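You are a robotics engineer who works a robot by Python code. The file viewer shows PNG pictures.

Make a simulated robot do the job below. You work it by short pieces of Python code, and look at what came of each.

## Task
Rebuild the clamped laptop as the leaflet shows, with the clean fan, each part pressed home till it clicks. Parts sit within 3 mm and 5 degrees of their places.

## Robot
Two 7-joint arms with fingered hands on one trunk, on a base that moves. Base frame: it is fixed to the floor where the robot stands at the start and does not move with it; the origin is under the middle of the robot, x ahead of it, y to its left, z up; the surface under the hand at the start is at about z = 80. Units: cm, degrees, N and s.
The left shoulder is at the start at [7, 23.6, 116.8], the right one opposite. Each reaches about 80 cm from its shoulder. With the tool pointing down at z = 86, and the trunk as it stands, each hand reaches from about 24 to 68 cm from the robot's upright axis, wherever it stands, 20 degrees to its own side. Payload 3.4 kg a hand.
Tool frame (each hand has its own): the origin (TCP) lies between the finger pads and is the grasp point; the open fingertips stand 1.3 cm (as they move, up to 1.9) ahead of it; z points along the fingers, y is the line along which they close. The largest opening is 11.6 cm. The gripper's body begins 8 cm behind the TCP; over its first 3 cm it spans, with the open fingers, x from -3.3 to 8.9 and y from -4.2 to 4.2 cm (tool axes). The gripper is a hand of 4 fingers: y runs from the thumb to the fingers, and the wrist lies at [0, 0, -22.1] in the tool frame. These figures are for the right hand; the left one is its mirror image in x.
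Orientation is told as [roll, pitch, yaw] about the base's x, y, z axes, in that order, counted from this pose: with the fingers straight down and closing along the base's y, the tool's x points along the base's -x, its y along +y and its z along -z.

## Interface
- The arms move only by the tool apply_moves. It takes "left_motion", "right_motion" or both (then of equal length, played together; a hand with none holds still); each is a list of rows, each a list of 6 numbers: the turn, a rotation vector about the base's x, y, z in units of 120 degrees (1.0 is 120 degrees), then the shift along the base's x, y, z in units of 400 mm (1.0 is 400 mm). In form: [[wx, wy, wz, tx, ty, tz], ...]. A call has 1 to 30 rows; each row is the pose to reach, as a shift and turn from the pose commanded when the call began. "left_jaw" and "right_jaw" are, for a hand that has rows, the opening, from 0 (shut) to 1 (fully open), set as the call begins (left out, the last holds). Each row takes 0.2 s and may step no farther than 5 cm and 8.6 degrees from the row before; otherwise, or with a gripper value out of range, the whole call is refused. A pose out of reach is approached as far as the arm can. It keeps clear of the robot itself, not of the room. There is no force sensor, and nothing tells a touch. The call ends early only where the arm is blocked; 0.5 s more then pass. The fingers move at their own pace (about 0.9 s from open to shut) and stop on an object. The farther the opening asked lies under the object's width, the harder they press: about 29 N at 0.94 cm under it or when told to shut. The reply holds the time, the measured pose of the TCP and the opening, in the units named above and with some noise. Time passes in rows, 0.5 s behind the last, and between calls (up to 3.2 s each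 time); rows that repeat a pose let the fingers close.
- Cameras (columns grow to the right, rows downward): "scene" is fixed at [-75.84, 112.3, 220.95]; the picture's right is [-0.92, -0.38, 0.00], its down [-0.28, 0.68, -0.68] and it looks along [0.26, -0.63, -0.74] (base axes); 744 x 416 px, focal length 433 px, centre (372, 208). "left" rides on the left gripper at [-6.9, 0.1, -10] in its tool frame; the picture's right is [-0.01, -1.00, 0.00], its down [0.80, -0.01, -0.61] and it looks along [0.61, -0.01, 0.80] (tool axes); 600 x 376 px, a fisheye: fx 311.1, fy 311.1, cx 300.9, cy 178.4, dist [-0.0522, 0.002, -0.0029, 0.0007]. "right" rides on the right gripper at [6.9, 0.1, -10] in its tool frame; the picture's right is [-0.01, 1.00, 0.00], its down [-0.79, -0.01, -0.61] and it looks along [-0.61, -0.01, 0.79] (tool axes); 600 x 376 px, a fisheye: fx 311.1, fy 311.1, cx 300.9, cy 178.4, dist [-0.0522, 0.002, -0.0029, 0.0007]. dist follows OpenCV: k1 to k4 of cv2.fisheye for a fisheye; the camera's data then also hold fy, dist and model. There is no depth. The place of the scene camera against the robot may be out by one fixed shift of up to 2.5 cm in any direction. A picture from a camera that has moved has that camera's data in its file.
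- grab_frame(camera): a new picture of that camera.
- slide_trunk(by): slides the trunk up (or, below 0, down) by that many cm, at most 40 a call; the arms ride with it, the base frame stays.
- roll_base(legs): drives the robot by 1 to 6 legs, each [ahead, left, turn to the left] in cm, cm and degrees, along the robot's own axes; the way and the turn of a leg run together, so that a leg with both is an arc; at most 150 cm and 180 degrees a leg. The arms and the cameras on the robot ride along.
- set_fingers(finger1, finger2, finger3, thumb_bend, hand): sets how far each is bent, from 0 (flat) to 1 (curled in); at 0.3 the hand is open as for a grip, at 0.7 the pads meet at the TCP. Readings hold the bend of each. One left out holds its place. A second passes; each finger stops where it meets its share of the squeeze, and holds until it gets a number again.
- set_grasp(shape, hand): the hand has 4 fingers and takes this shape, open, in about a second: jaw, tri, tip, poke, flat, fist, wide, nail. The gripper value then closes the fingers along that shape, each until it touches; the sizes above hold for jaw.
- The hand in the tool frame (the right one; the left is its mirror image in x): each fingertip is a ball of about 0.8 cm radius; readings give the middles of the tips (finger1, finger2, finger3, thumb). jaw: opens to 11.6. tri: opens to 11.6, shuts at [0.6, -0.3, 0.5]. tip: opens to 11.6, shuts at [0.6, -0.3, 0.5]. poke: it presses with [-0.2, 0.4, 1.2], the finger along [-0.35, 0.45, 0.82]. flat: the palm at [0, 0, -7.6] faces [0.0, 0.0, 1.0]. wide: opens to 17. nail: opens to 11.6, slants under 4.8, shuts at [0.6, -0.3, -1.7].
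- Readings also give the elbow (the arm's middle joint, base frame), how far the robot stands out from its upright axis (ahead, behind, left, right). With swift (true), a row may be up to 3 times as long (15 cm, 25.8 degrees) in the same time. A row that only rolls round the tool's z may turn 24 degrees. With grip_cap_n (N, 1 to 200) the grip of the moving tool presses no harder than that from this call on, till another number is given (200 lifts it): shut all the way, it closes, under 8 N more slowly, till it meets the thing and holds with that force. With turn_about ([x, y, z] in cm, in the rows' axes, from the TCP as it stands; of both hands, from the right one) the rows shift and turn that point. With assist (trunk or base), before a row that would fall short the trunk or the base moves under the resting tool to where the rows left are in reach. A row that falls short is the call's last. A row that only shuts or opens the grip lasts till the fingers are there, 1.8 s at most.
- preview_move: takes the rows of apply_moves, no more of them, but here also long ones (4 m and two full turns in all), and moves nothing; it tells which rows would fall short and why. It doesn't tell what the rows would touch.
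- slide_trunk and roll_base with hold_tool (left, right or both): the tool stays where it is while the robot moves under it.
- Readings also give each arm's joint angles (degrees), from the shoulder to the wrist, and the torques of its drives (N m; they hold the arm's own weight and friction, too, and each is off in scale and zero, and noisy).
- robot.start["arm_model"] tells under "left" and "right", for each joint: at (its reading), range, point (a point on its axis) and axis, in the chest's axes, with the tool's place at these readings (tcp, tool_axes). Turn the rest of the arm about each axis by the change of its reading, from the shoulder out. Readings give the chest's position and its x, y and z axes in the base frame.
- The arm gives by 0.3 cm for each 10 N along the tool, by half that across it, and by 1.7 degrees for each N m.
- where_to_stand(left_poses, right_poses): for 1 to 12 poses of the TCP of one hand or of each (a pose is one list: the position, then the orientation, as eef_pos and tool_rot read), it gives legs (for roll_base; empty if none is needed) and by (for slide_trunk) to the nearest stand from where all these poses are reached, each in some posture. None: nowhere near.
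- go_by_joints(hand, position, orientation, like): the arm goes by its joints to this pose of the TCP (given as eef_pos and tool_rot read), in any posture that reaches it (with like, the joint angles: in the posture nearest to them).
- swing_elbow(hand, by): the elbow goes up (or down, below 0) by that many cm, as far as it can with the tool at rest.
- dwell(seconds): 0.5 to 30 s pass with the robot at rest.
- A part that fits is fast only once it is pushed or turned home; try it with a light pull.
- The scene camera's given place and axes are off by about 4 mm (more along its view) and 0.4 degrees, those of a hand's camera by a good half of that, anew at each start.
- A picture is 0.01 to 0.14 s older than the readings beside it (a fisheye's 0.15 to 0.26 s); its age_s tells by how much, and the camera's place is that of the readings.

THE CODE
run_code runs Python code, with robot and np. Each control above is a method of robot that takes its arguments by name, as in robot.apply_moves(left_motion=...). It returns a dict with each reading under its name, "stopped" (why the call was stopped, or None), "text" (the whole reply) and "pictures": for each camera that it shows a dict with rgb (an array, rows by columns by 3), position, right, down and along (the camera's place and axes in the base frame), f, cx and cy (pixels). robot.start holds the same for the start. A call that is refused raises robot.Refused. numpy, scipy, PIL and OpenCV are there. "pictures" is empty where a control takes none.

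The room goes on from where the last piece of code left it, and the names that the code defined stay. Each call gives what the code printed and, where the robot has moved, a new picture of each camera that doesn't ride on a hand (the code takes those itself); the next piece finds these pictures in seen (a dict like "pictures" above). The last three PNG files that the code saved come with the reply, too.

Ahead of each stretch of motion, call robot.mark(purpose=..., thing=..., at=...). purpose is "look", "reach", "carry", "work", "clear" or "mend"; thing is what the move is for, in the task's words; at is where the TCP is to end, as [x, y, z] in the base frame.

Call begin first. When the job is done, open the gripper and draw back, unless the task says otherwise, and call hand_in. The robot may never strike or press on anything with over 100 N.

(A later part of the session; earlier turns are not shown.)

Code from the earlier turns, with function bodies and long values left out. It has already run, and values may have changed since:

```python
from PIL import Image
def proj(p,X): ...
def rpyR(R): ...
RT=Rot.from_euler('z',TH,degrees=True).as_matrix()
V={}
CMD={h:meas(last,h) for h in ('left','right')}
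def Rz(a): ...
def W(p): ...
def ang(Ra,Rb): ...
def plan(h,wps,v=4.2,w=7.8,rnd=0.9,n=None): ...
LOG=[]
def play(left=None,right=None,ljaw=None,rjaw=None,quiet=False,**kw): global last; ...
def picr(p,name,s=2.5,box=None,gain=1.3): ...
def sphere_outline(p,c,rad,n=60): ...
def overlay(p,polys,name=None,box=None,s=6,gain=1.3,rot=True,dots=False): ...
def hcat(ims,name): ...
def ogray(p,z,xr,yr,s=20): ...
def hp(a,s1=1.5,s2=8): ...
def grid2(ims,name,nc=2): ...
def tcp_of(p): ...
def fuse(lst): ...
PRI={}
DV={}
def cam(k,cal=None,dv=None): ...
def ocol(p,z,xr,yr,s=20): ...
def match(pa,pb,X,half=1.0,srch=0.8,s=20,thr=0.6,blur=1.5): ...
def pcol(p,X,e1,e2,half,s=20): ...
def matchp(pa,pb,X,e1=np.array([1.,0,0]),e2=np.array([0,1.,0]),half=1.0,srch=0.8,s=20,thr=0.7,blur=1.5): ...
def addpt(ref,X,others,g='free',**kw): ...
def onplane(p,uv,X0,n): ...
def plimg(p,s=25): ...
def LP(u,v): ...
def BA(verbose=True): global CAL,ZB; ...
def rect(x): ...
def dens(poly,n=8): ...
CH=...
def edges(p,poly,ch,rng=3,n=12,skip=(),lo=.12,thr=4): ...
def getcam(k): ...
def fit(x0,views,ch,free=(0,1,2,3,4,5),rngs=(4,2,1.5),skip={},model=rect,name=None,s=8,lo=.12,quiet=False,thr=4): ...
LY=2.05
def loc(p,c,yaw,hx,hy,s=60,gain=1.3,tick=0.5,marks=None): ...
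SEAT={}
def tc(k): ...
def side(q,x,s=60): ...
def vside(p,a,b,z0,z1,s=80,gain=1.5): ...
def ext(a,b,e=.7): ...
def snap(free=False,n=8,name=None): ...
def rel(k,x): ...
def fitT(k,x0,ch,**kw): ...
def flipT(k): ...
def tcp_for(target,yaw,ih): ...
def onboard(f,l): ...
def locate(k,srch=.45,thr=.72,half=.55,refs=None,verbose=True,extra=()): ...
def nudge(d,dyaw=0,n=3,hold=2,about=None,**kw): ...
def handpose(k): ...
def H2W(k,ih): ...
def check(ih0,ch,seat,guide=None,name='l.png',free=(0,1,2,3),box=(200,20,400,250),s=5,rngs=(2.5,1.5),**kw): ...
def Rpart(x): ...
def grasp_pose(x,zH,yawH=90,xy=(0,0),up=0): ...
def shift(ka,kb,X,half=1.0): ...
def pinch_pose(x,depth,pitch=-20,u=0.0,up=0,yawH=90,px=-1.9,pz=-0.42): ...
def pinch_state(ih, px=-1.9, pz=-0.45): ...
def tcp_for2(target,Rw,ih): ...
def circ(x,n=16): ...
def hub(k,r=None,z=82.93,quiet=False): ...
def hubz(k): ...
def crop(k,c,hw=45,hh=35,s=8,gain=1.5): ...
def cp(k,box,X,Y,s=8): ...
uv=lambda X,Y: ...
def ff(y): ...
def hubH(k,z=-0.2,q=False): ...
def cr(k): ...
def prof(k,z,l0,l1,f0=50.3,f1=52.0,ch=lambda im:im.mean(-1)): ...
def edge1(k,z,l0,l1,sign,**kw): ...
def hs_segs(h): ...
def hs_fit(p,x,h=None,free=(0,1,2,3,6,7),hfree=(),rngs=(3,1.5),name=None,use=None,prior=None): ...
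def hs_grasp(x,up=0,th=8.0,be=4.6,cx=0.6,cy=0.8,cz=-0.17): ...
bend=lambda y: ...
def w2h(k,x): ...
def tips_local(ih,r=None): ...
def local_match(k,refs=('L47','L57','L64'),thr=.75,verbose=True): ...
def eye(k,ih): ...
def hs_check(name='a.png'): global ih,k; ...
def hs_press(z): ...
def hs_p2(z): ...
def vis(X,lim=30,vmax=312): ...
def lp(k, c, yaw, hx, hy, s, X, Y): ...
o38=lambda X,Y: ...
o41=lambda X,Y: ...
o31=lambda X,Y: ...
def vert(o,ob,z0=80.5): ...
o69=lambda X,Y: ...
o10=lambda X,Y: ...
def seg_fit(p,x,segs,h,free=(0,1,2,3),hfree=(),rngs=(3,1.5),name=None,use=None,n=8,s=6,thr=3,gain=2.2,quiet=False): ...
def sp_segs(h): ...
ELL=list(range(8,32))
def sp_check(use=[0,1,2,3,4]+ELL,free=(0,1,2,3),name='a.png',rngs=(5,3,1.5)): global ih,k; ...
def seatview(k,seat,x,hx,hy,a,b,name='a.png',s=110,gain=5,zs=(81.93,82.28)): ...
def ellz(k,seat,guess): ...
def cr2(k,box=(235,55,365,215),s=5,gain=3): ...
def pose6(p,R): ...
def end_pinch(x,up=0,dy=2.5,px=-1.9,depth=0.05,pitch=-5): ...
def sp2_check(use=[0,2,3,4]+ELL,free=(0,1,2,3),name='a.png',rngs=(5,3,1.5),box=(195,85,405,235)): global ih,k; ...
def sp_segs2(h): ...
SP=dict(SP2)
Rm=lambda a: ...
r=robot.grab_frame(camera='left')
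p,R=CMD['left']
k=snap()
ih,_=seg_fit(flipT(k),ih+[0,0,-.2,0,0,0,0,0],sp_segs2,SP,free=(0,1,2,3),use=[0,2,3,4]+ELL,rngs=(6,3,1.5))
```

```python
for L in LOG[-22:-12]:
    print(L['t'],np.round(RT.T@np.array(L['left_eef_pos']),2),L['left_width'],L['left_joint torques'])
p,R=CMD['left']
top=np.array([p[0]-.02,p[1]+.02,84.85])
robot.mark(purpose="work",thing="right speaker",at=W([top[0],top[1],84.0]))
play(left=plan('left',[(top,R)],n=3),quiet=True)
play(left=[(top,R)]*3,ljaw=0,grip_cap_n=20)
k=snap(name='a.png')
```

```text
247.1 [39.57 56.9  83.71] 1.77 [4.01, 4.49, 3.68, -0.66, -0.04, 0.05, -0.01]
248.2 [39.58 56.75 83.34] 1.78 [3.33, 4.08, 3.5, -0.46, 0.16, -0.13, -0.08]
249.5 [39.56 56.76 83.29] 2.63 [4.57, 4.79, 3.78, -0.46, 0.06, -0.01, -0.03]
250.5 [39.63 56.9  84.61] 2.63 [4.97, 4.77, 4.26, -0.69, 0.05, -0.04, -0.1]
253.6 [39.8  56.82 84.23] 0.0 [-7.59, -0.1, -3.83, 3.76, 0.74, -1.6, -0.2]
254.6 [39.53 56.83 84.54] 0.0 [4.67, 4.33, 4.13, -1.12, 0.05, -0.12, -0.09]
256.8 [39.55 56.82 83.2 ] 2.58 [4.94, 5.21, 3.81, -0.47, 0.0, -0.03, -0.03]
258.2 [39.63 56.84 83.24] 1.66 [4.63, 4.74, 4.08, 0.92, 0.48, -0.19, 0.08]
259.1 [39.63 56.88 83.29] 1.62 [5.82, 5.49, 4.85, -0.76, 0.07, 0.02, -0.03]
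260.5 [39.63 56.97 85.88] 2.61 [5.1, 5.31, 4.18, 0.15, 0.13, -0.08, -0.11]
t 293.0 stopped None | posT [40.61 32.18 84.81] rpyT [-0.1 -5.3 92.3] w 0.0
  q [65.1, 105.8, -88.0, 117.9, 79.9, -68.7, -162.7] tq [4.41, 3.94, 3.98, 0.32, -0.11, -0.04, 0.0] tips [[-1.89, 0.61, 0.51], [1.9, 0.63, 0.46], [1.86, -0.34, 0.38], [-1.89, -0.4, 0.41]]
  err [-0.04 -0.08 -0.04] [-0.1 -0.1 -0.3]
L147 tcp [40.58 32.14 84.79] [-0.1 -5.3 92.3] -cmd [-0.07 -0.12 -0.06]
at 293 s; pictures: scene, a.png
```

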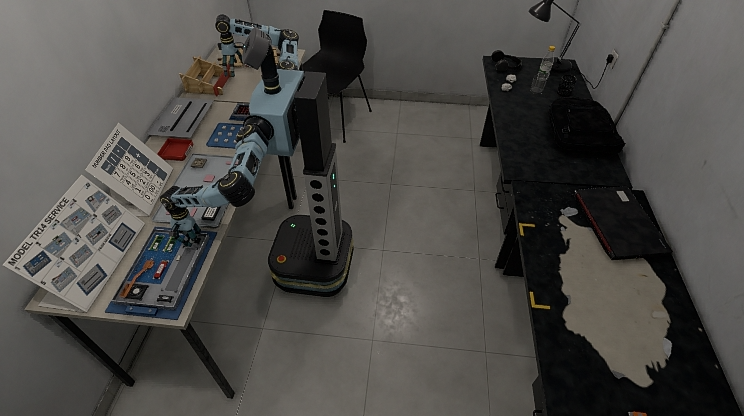

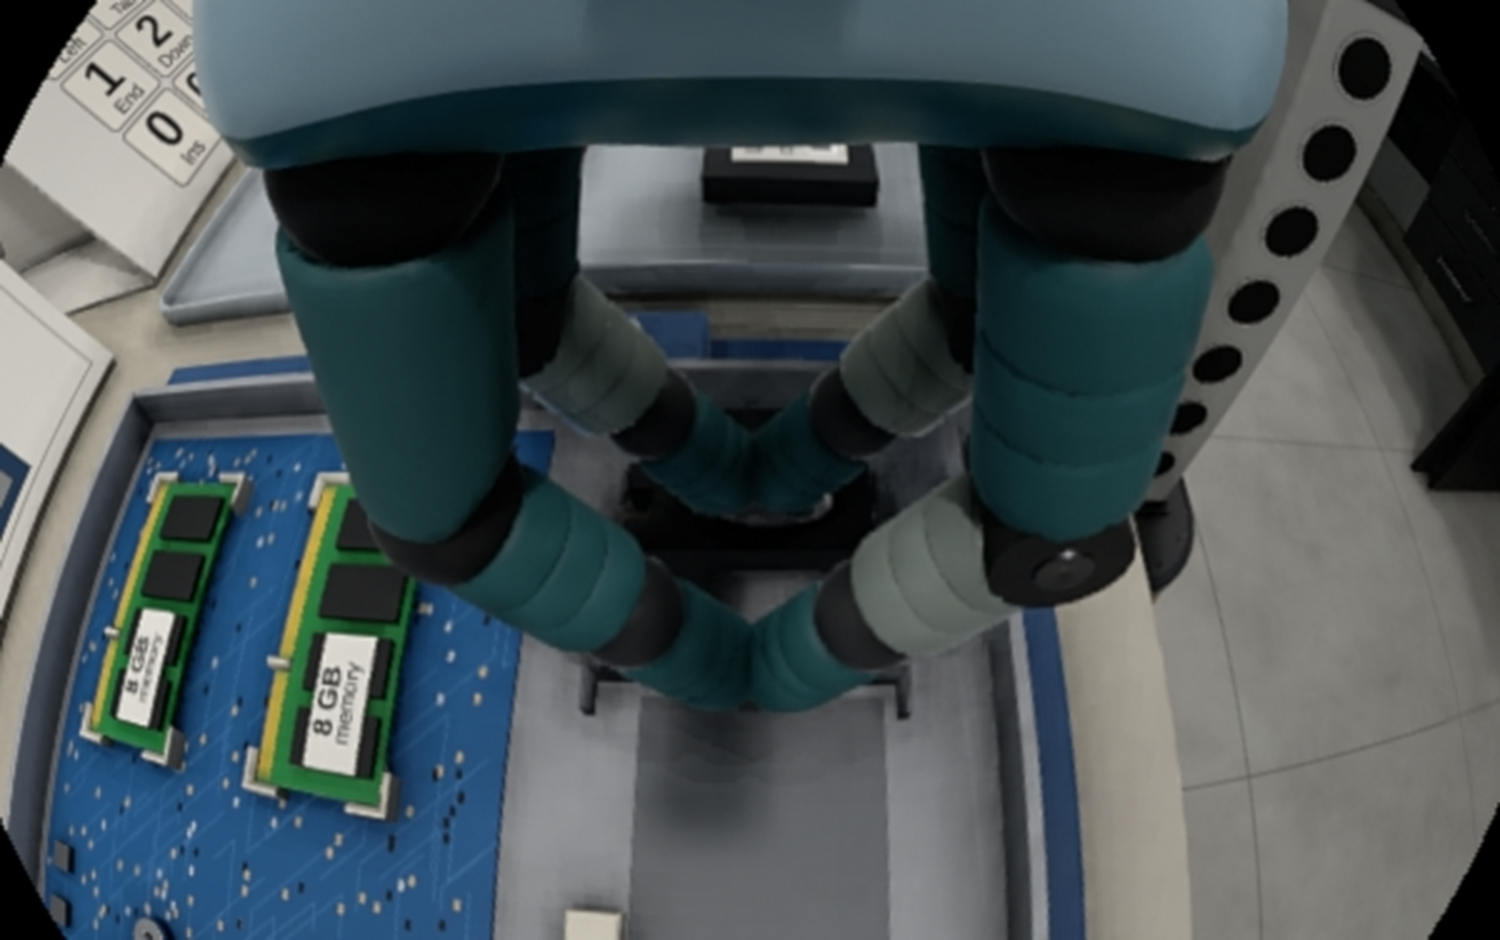

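```python
p,R=CMD['left']
q=np.array([p[0]+.03,p[1]+.05,83.1])
play(left=plan('left',[(q,R,.45)],n=4)+[(q,R)])
k=snap(name='a.png')
p2=np.array([q[0],q[1],84.8])
play(left=plan('left',[(p2,R)],n=3),quiet=True)
play(left=[(p2,R)]*3,ljaw=.5)
k=snap()
ih=w2h(k,np.r_[40.67,30.38,82.85,3,4.78,1.98,0,0])
ih,_=seg_fit(flipT(k),ih,sp_segs2,SP,free=(0,1,2,3),use=[0,2,3,4]+ELL,rngs=(4,3,1.5))
print(np.round(H2W(k,ih),2),tips_local(ih))
hcat([overlay(flipT(k),[ih[:3]+np.linspace(s_[0],s_[1],8)@Rpart(ih).T for s_ in sp_segs2(SP)],None,box=(195,85,405,235),s=6,gain=3)],'b.png')
```

```text
t 294.7 stopped None | posT [40.63 32.13 84.38] rpyT [-0.4 -4.7 92.6] w 0.0
  q [64.3, 104.9, -88.5, 116.6, 80.2, -67.2, -162.9] tq [-6.0, -0.53, -2.71, 2.65, 0.85, 0.1, 0.0] tips [[-1.89, 0.61, 0.51], [1.88, 0.55, 0.24], [1.89, -0.31, 0.35], [-1.89, -0.4, 0.41]]
  err [-0.05 -0.18  1.28] [-0.7 -0.4  0. ]
L148 tcp [40.71 32.09 84.31] [-0.5 -4.8 92.6] -cmd [ 0.03 -0.22  1.21]
t 297.4 stopped None | posT [40.67 32.23 84.89] rpyT [ 0.1 -5.6 92.6] w 5.75
  q [64.3, 105.5, -87.4, 117.9, 79.6, -68.9, -162.1] tq [4.65, 4.0, 3.94, 0.58, -0.06, 0.01, -0.04] tips [[-1.9, 3.75, 0.53], [1.93, 3.63, 0.49], [1.89, -3.66, 0.52], [-1.94, -3.66, 0.52]]
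  err [-0.   -0.08  0.09] [0.2 0.1 0.1]
L149 tcp [40.65 32.16 84.86] [ 0.1 -5.6 92.5] -cmd [-0.03 -0.15  0.06]
[-1.98, 0.02, -1.64, -89.62, 4.78, 1.98, -5.61, -0.08] {} n 40 med 0.13
[ 4.071e+01  3.035e+01  8.304e+01  2.850e+00  4.780e+00  1.980e+00
 -0.000e+00  1.000e-02] [[-3.71  3.78  1.49]
 [-3.61 -0.04  1.15]
 [ 3.68 -0.04  1.11]
 [ 3.7   3.77  1.49]]
at 297 s; pictures: scene, a.png, b.png
```

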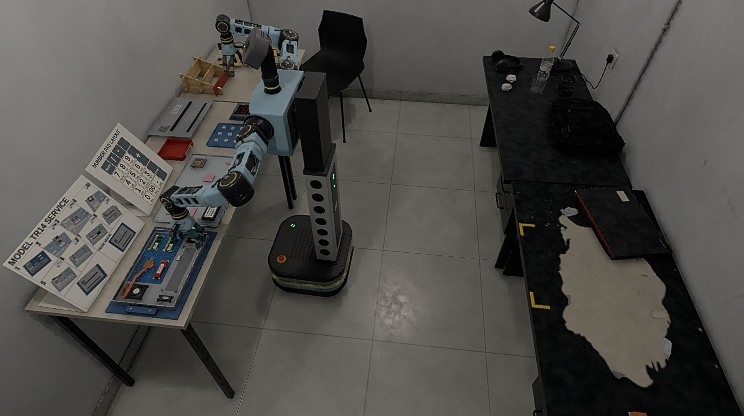

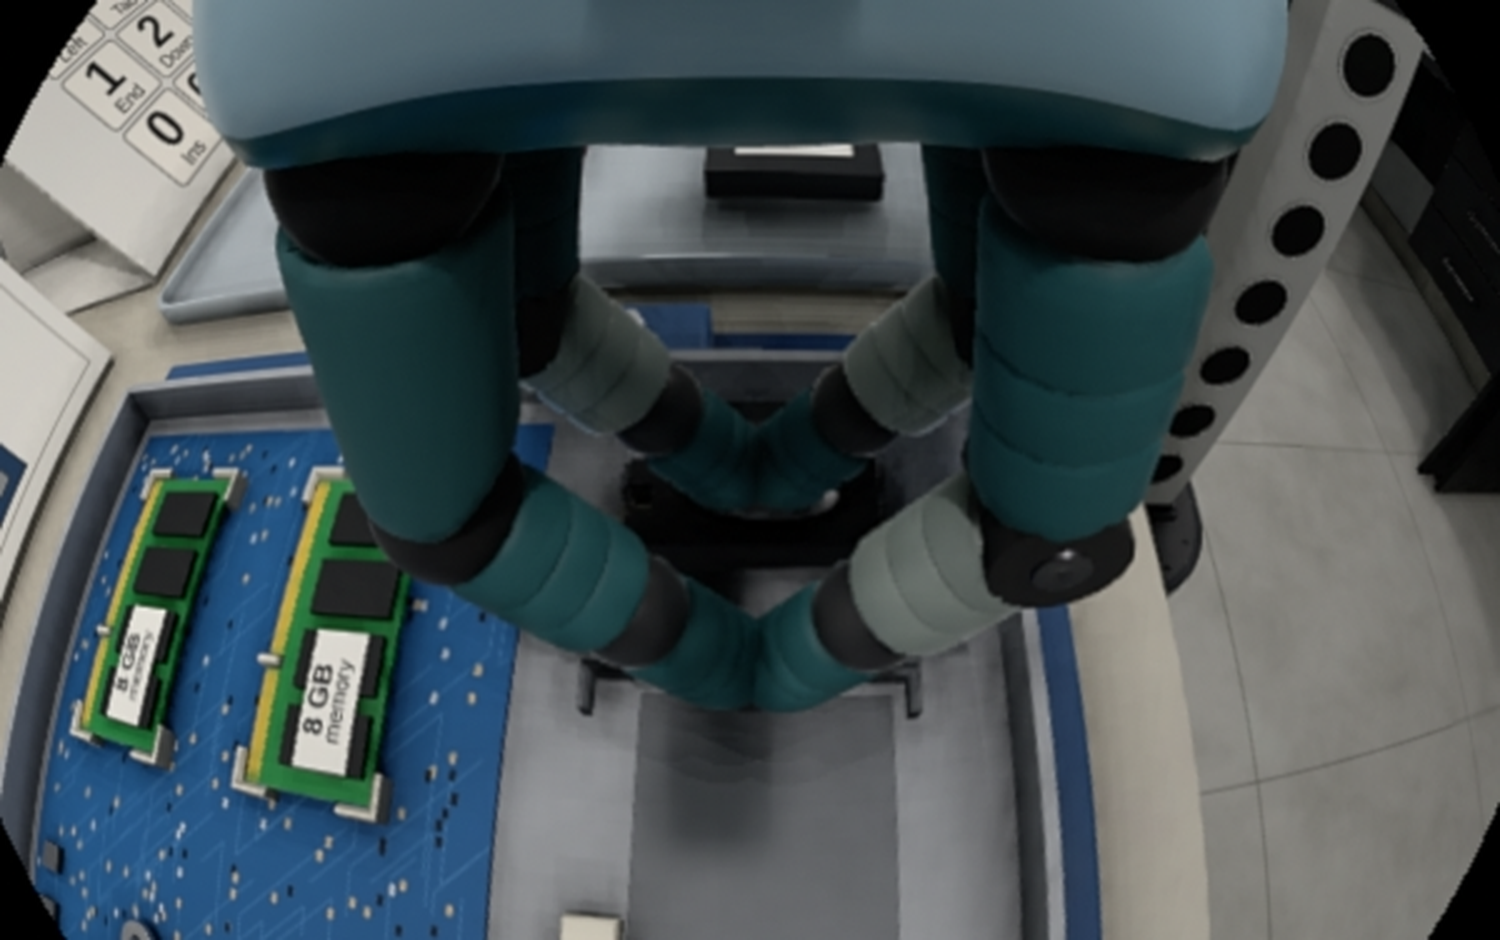

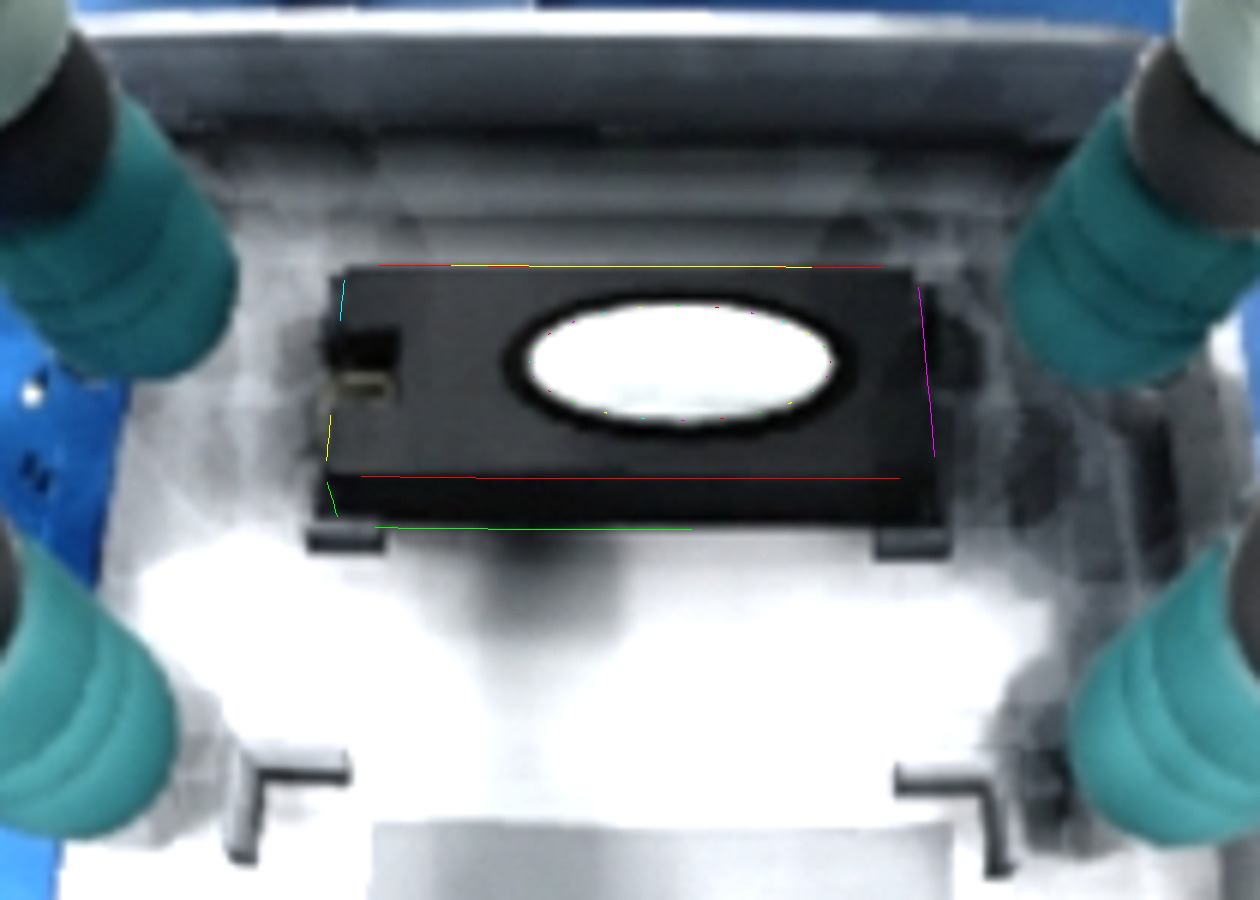

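```python
p,R=CMD['left']
q=np.array([p[0]+.02,p[1]-.03,83.95])
play(left=plan('left',[(q,R)],n=3),quiet=True)
play(left=[(q,R)]*3,ljaw=.29,grip_cap_n=4)
k=snap();k0=k
nudge([0,0,.35],n=3,hold=1)
k=snap()
ih=w2h(k,np.r_[40.67,30.35,83.0,3,4.78,1.98,0,0])
for kk in (k0,k):
    e,_=seg_fit(flipT(kk),w2h(kk,np.r_[40.67,30.35,83.0,3,4.78,1.98,0,0]),sp_segs2,SP,free=(0,1,2,3),use=[0,2,3,4]+ELL,rngs=(4,3,1.5))
    print(np.round(H2W(kk,e),2).tolist())
picr(V[k0],'b.png',s=6,box=(195,140,405,290),gain=3)
picr(V[k],'a.png',s=6,box=(195,140,405,290),gain=3)
```

```text
t 299.9 stopped None | posT [40.76 32.14 84.02] rpyT [ 0.1 -5.6 92.6] w 3.69
  q [63.6, 104.7, -88.1, 117.4, 78.9, -67.6, -161.6] tq [4.43, 3.88, 3.58, 0.65, 0.03, 0.19, -0.01] tips [[-1.95, 2.22, 0.28], [1.84, 2.78, 0.5], [1.87, -2.73, 0.46], [-1.88, -2.42, 0.36]]
  err [ 0.06 -0.13  0.07] [0.2 0.1 0.1]
L150 tcp [40.64 32.07 84.04] [ 0.1 -5.6 92.4] -cmd [-0.06 -0.21  0.09]
t 301.3 stopped None | posT [40.69 32.23 84.27] rpyT [ 0.1 -5.6 92.6] w 3.26
  q [63.7, 105.0, -87.7, 117.3, 79.3, -68.0, -162.0] tq [3.86, 4.85, 3.28, -0.08, -0.12, -0.12, -0.07] tips [[-1.88, 2.51, 0.53], [1.88, 2.39, 0.46], [1.84, -2.48, 0.53], [-1.85, -2.52, 0.46]]
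  err [-0.01 -0.04 -0.03] [0.2 0.1 0.1]
L151 tcp [40.73 32.15 84.35] [ 0.1 -5.6 92.5] -cmd [ 0.03 -0.12  0.05]
[-1.83, 0.02, -0.91, -90.1, 4.78, 1.98, -5.61, -0.08] {} n 38 med 0.11
[40.7, 30.33, 82.95, 2.35, 4.78, 1.98, -0.0, 0.06]
[-1.88, 0.05, -1.12, -89.72, 4.78, 1.98, -5.6, -0.07] {} n 36 med 0.11
[40.75, 30.39, 83.06, 2.75, 4.78, 1.98, -0.0, 0.02]
at 301 s; pictures: scene, b.png, a.png
```

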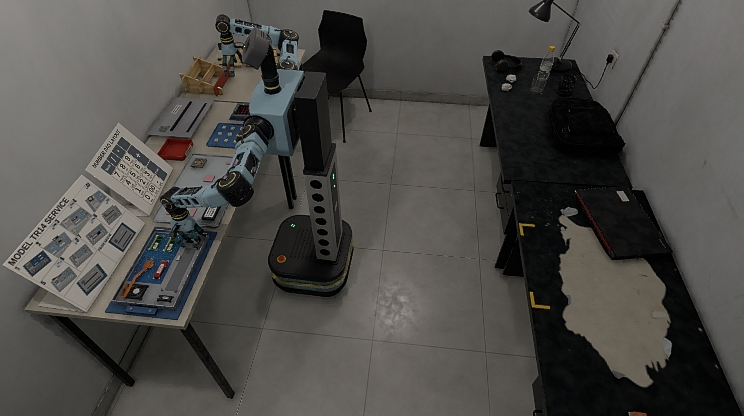

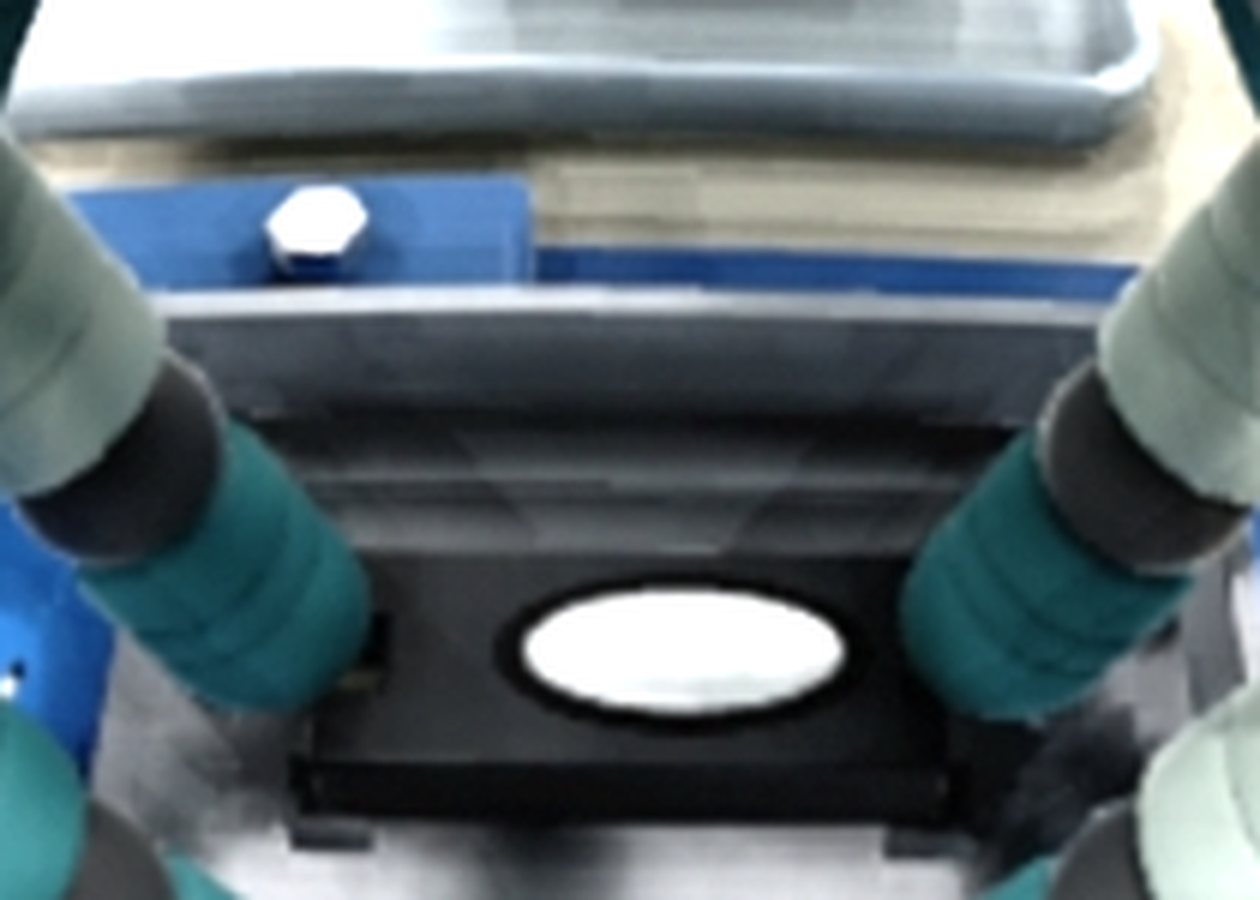

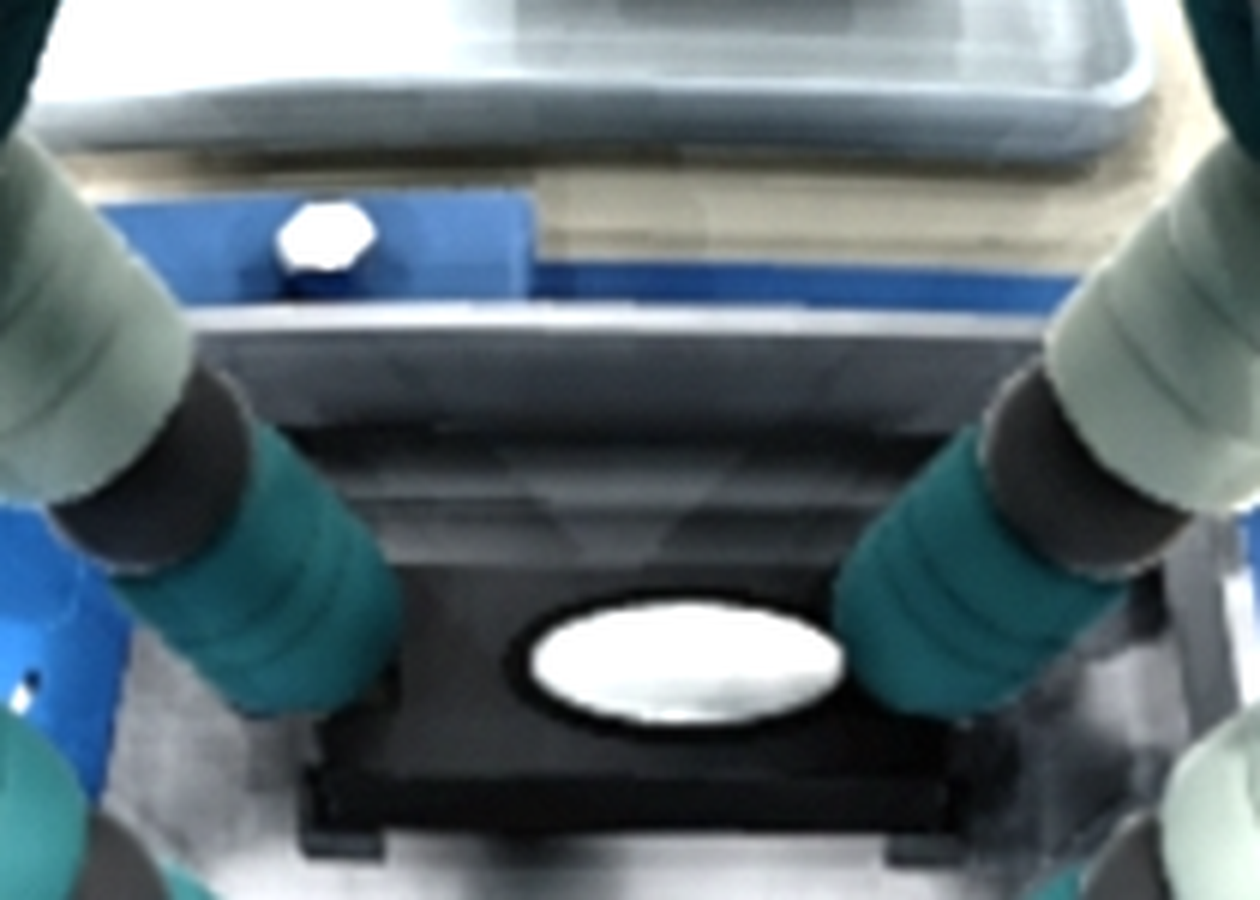

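```python
import matplotlib
```

```text
Traceback (most recent call last):
  File "code179", line 1, in <module>
    import matplotlib
ModuleNotFoundError: No module named 'matplotlib'
at 301 s; pictures: none, as the robot has not moved
```

```python
print(SP)
S=SEAT['spkR']
ims=[loc(kk,np.r_[S[:2],82.85],LY,3.2,2.0,s=110,gain=4.5,marks=[(-2.39,2.39,-.99,.99)]) for kk in ('L146','L149','L150')]
hcat(ims,'a.png')
ims=[loc(kk,np.r_[S[:2],81.93],LY,3.2,2.0,s=110,gain=4.5,marks=[(-2.64,2.64,-1.24,1.24)]) for kk in ('L146','L149','L150')]
hcat(ims,'b.png')
```

```text
{'a': 2.39, 'b': np.float64(0.9925017673239872), 't': 0.9, 'ea': np.float64(1.2045823243901412), 'eb': np.float64(0.5347742722432797), 'eu': np.float64(-0.39091392006144243), 'ez': np.float64(0.10653541970164417)}
at 301 s; pictures: a.png, b.png
```

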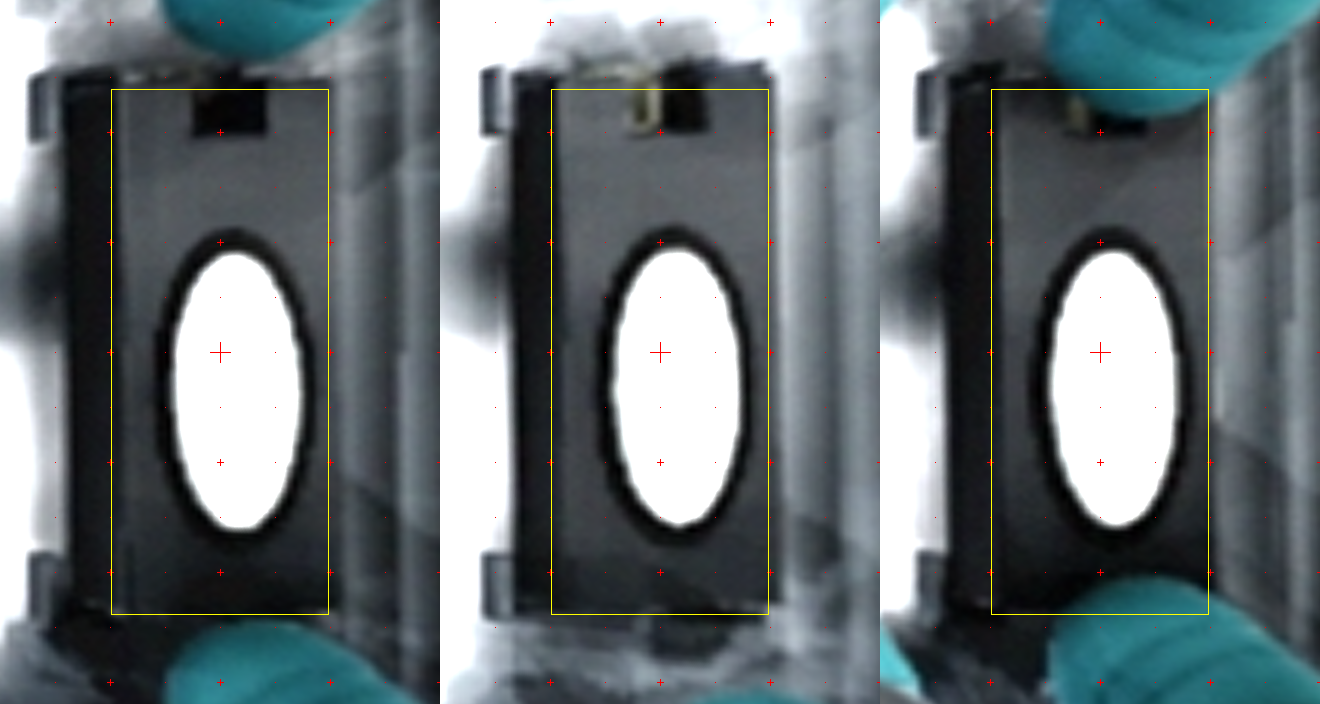

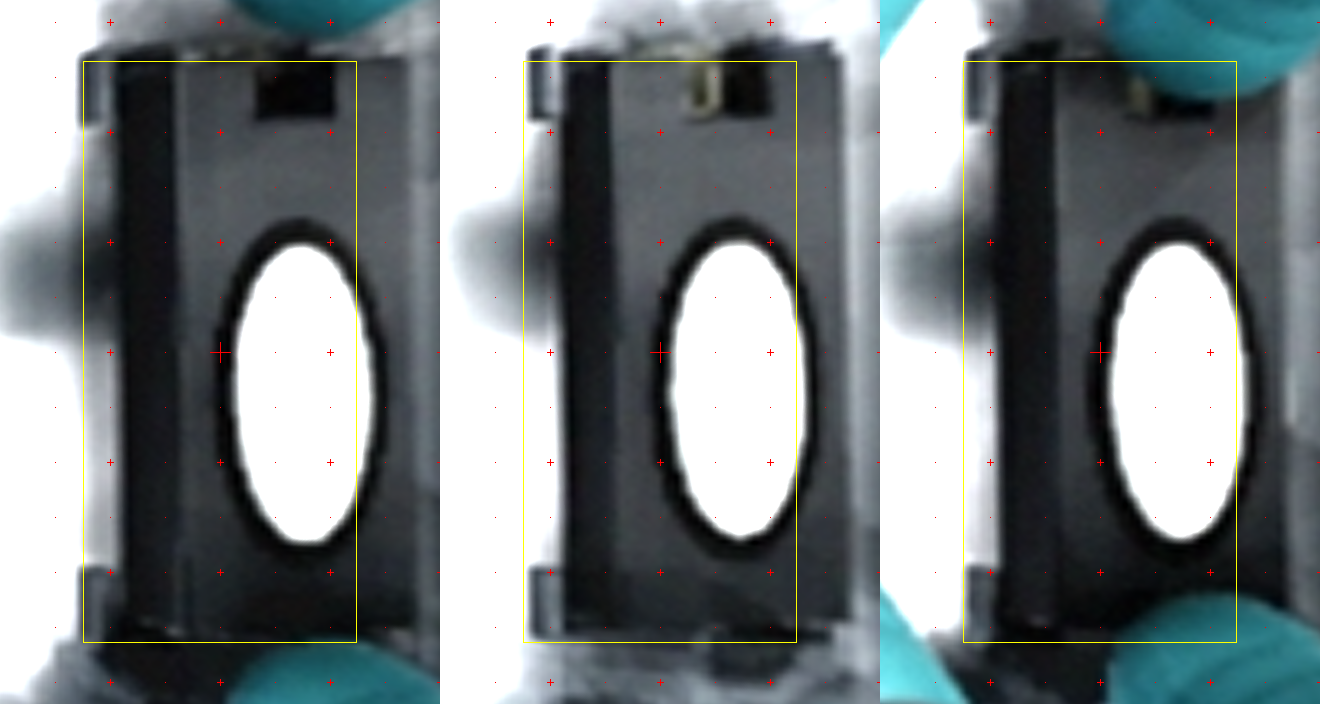

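```python
S=SEAT['spkL']
ks=[]
for n in range(124,139):
    kk='L%d'%n
    if kk in PRI:
        print(kk,np.round(PRI[kk][0],2),np.round(rpyR(PRI[kk][1]),1))
        if abs(PRI[kk][0][1]-56.9)<3: ks.append(kk)
ims=[loc(kk,np.r_[S[:2],82.85],LY,3.2,1.6,s=70,gain=4,marks=[(-2.39,2.39,-.99,.99)]) for kk in ks[-7:]]
print(ks[-7:])
hcat(ims,'a.png')
```

```text
L124 [50.74  1.28 83.34] [ 1.000e-01 -1.000e-01 -1.278e+02]
L125 [39.51 56.76 84.47] [ 1.000e-01  1.000e-01 -1.781e+02]
L126 [39.55 56.9  83.73] [ 1.000e-01  1.000e-01 -1.786e+02]
L127 [39.52 56.8  83.41] [ 1.000e-01  0.000e+00 -1.785e+02]
L128 [39.51 56.8  83.36] [ 1.000e-01  0.000e+00 -1.785e+02]
L129 [39.66 56.84 84.29] [  -0.4    0.9 -178.2]
L130 [39.51 56.77 83.26] [ 1.000e-01  1.000e-01 -1.786e+02]
L131 [39.65 56.8  83.3 ] [ 1.000e-01 -0.000e+00 -1.786e+02]
L132 [39.65 56.84 83.35] [   0.2    0.  -178.6]
L133 [39.59 56.97 85.92] [ 1.000e-01 -0.000e+00 -1.786e+02]
L134 [ 51.11 -21.83  86.86] [  0.    0.1 -99.4]
L135 [ 50.99 -21.73  83.24] [ -0.1  -5.1 -99.7]
L136 [ 51.   -21.77  82.13] [  -0.2   -4.9 -101.3]
L137 [ 50.92 -21.91  81.99] [  -0.2   -4.9 -101.2]
L138 [ 50.85 -21.93  83.83] [  -0.3   -4.9 -101.2]
['L127', 'L128', 'L129', 'L130', 'L131', 'L132', 'L133']
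at 301 s; pictures: a.png
```

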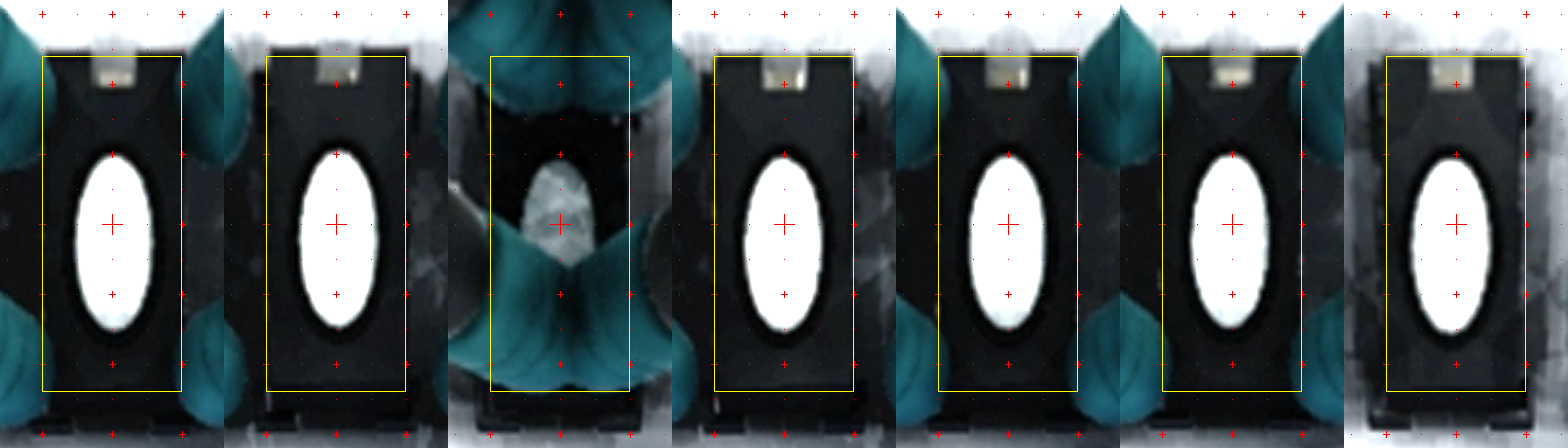

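```python
def vis2(X,margin=10):
    out=[]
    for kk in PRI:
        try:
            p=cam(kk)
        except Exception: continue
        u=proj(p,np.array(X,float))
        u=np.atleast_2d(u)
        d=(np.atleast_2d(X)-p['position'])@p['along']
        if (d>0).all() and (u[:,0]>margin).all() and (u[:,0]<600-margin).all() and (u[:,1]>margin).all() and (u[:,1]<315).all():
            out.append((kk,np.round(p['position'],0).tolist(),round(rpyR(PRI[kk][1])[2])))
    return out
print(vis2([[37,-2,82.3],[43,-2,82.3],[37,18,82.3],[43,18,82.3]]))
print()
print(vis2([[37,33.5,82.3],[43,33.5,82.3],[37,53.7,82.3],[43,53.7,82.3]]))
print([kk for kk in DV])
```

```text
[('L0', [52.0, 15.0, 118.0], -14), ('L1', [57.0, 23.0, 118.0], 0)]

[('L0', [52.0, 15.0, 118.0], -14), ('L1', [57.0, 23.0, 118.0], 0), ('L2', [47.0, 27.0, 109.0], -90), ('L48', [44.0, 2.0, 98.0], -140), ('L49', [44.0, 2.0, 98.0], -140), ('L84', [53.0, 33.0, 97.0], -89), ('L85', [53.0, 33.0, 95.0], -85), ('L86', [54.0, 33.0, 94.0], -85), ('L87', [54.0, 33.0, 94.0], -85)]
['L0', 'L1', 'L2', 'L3', 'L4', 'L5', 'L20', 'L21', 'L22', 'L23', 'L24', 'L25', 'L26', 'L32', 'L33', 'L34', 'L35', 'L36', 'L47', 'L57', 'L58', 'L59', 'L60', 'L61', 'L62', 'L63', 'L64', 'L65', 'L71', 'L72', 'L73', 'L74', 'L75', 'L76', 'L77', 'L78', 'L79', 'L80', 'L81', 'L83', 'L84', 'L85', 'L86', 'L87', 'L88', 'L89', 'L90', 'L91', 'L92', 'L93', 'L94', 'L95', 'L109', 'L110', 'L111', 'L112', 'L113', 'L114', 'L115', 'L116', 'L117', 'L118', 'L119', 'L120', 'L125', 'L126', 'L127', 'L128', 'L129', 'L130', 'L131', 'L132', 'L133', 'L139', 'L140', 'L141']
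at 301 s; pictures: none, as the robot has not moved
```

```python
def vcat(ims,name):
    I=Image.new('RGB',(max(i.width for i in ims),sum(i.height for i in ims)));y=0
    for i in ims:I.paste(i,(0,y));y+=i.height
    I.save(name);return I
vcat([loc(kk,[40,8,82.3],0,4,12,s=45,gain=1.8,tick=1) for kk in ('L0','L1','L69','L96')],'a.png')
vcat([loc(kk,[40,43.62,82.0],LY,4,12,s=50,gain=1.6,tick=1) for kk in ('L2','L84','L87')],'b.png')
for kk in ('L69','L82','L96','L101','L121','L139'):print(kk,np.round(cam(kk)['position'],1),np.round(rpyR(PRI[kk][1])))
```

```text
L69 [44.3 19.1 92.4] [  0.  -0. 132.]
L82 [55.9 -3.8 94.3] [  0.   0. -89.]
L96 [55.9 -3.6 94. ] [  0.   0. -89.]
L101 [54.6 -1.7 93.3] [  -0.    5. -104.]
L121 [46.8 -4.  93.9] [   0.   -0. -128.]
L139 [40.2 37.8 95.6] [-0. -5. 92.]
at 301 s; pictures: a.png, b.png
```

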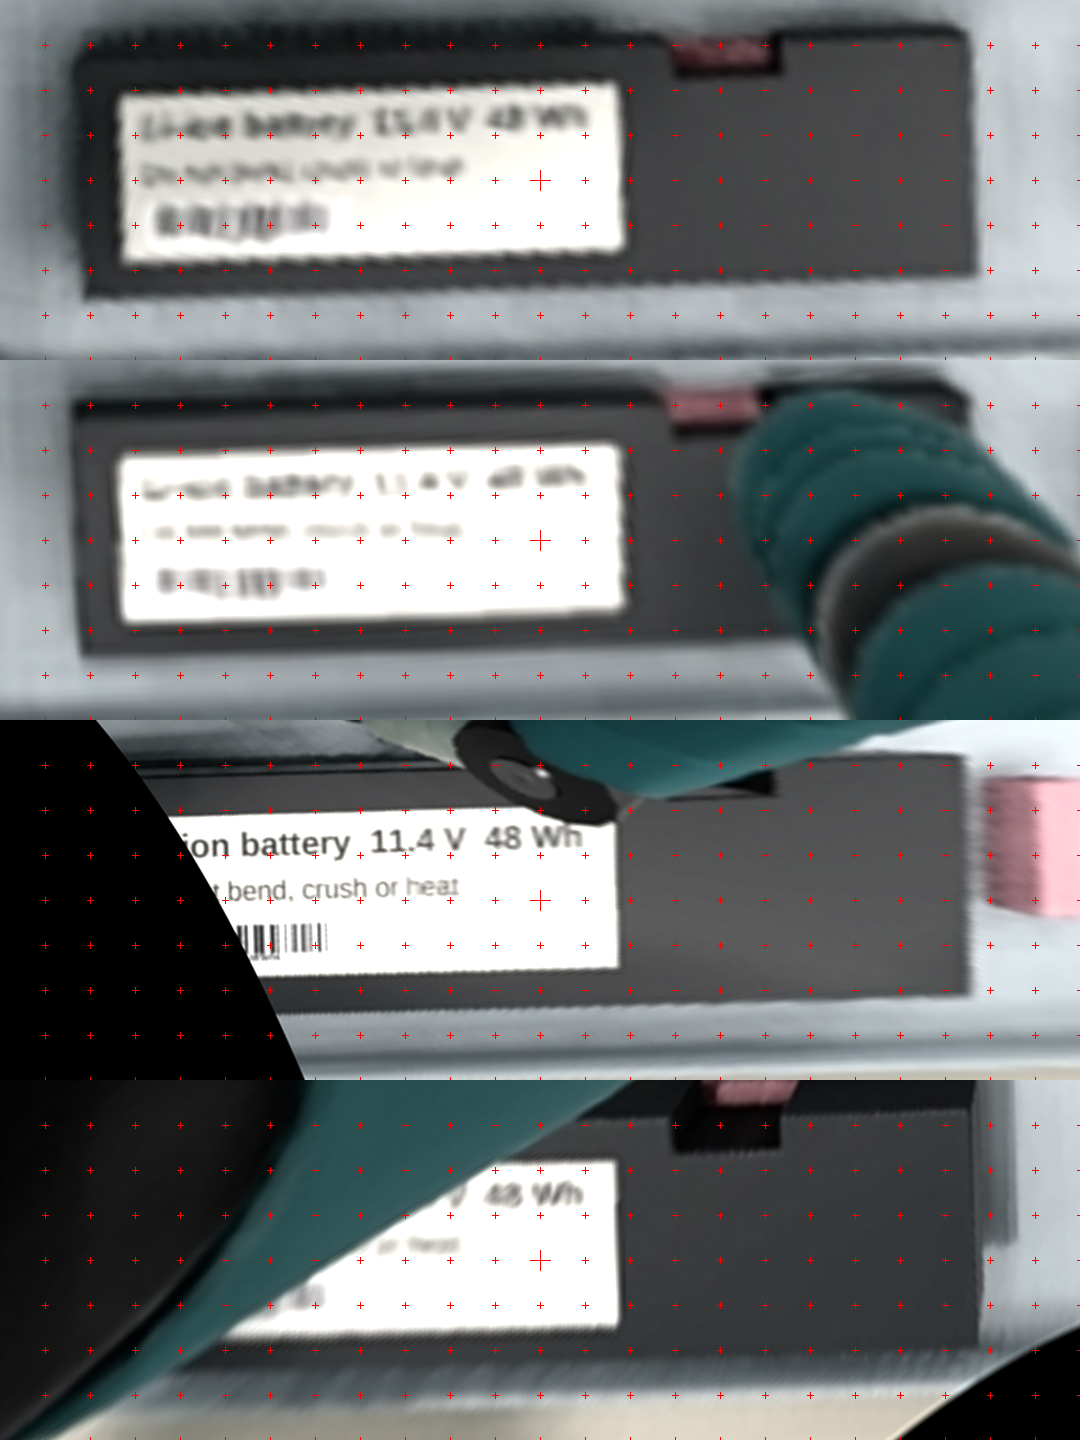

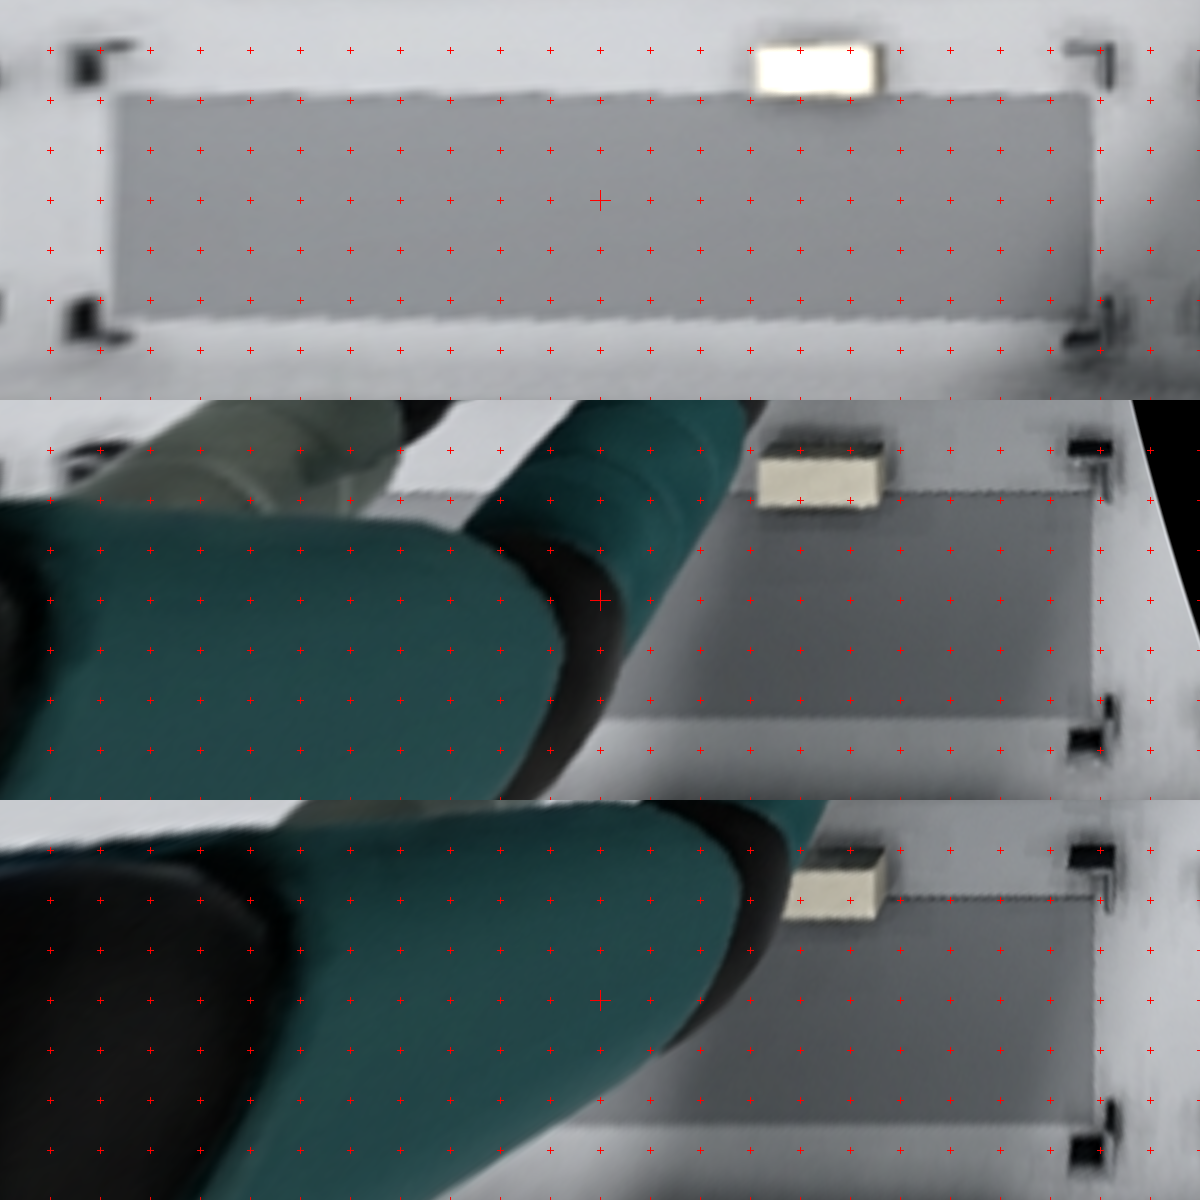

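```python
print(list(CH.keys()))
lab=fit([40.13,11.7,82.3,1.6,3.7,11.1,0,0],['L0','L1','L69'],'bright',free=(0,1,2,3,4,5),name='a.png',s=4)
S0=np.array([40.25,43.62,82.0])
def seatloc(kk,u,v,z,h=1.2,s=100,gain=2):
    c=S0+Rz(LY)@np.array([u,v,0]);c[2]=z
    return loc(kk,c,LY,h,h,s=s,gain=gain)
for kk in ('L146','L149'):locate(kk)
for u,v in((2.8,10),(-2.8,10),(2.8,-10),(-2.8,-10)):
    X=S0+Rz(LY)@np.array([u,v,0])
    print(u,v,[(a,b) for a,b,c in vis2([X]) if a in DV and np.linalg.norm(np.array(b)-X)<17])
```

```text
['bright', 'dark', 'red', 'notblue', 'blue', 'noB', 'green', 'pink', 'sat', 'sat2', 'redness', 'orange', 'rch']
[40.12, 11.74, 82.2, 1.54, 3.65, 11.11, 0.0, 0.0] n 128 med 0.1
L146 located 63 inl 59 med 0.27 dv [-0.03 -0.08 -0.01 -0.02 -0.02 -0.16] tcp-cmd [-0.11 -0.21 -0.31]
L149 located 63 inl 60 med 0.27 dv [-0.07 -0.03 -0.07  0.01  0.   -0.13] tcp-cmd [-0.12 -0.15  0.49]
2.8 10 [('L71', [51.0, 49.0, 95.0]), ('L72', [51.0, 49.0, 94.0]), ('L73', [51.0, 49.0, 94.0]), ('L74', [51.0, 49.0, 94.0]), ('L75', [51.0, 49.0, 94.0]), ('L76', [51.0, 49.0, 94.0]), ('L77', [51.0, 49.0, 94.0]), ('L78', [51.0, 49.0, 94.0]), ('L79', [51.0, 49.0, 94.0]), ('L80', [51.0, 49.0, 94.0]), ('L81', [51.0, 49.0, 96.0]), ('L83', [51.0, 49.0, 95.0]), ('L88', [51.0, 48.0, 94.0]), ('L89', [51.0, 49.0, 94.0]), ('L90', [51.0, 49.0, 94.0]), ('L91', [51.0, 49.0, 94.0]), ('L92', [51.0, 49.0, 95.0]), ('L93', [51.0, 49.0, 94.0]), ('L94', [52.0, 49.0, 95.0]), ('L125', [33.0, 57.0, 95.0]), ('L126', [33.0, 57.0, 94.0]), ('L127', [33.0, 57.0, 94.0]), ('L128', [33.0, 57.0, 94.0]), ('L129', [33.0, 56.0, 95.0]), ('L130', [33.0, 57.0, 94.0]), ('L131', [33.0, 57.0, 94.0]), ('L132', [33.0, 57.0, 94.0])]
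-2.8 10 [('L125', [33.0, 57.0, 95.0]), ('L126', [33.0, 57.0, 94.0]), ('L127', [33.0, 57.0, 94.0]), ('L128', [33.0, 57.0, 94.0]), ('L129', [33.0, 56.0, 95.0]), ('L130', [33.0, 57.0, 94.0]), ('L131', [33.0, 57.0, 94.0]), ('L132', [33.0, 57.0, 94.0]), ('L133', [33.0, 57.0, 96.0])]
2.8 -10 [('L21', [55.0, 27.0, 92.0]), ('L22', [55.0, 27.0, 92.0]), ('L23', [55.0, 27.0, 92.0]), ('L24', [55.0, 27.0, 92.0]), ('L25', [55.0, 27.0, 92.0]), ('L26', [55.0, 27.0, 92.0]), ('L32', [50.0, 27.0, 93.0]), ('L33', [50.0, 26.0, 92.0]), ('L34', [50.0, 27.0, 92.0]), ('L35', [50.0, 27.0, 92.0]), ('L36', [50.0, 27.0, 92.0]), ('L85', [53.0, 33.0, 95.0]), ('L86', [54.0, 33.0, 94.0]), ('L87', [54.0, 33.0, 94.0]), ('L139', [40.0, 38.0, 96.0]), ('L140', [40.0, 38.0, 95.0]), ('L141', [40.0, 38.0, 95.0]), ('L146', [40.0, 38.0, 95.0]), ('L149', [40.0, 38.0, 96.0])]
-2.8 -10 [('L139', [40.0, 38.0, 96.0]), ('L140', [40.0, 38.0, 95.0]), ('L141', [40.0, 38.0, 95.0]), ('L146', [40.0, 38.0, 95.0]), ('L149', [40.0, 38.0, 96.0])]
at 301 s; pictures: a.png
```

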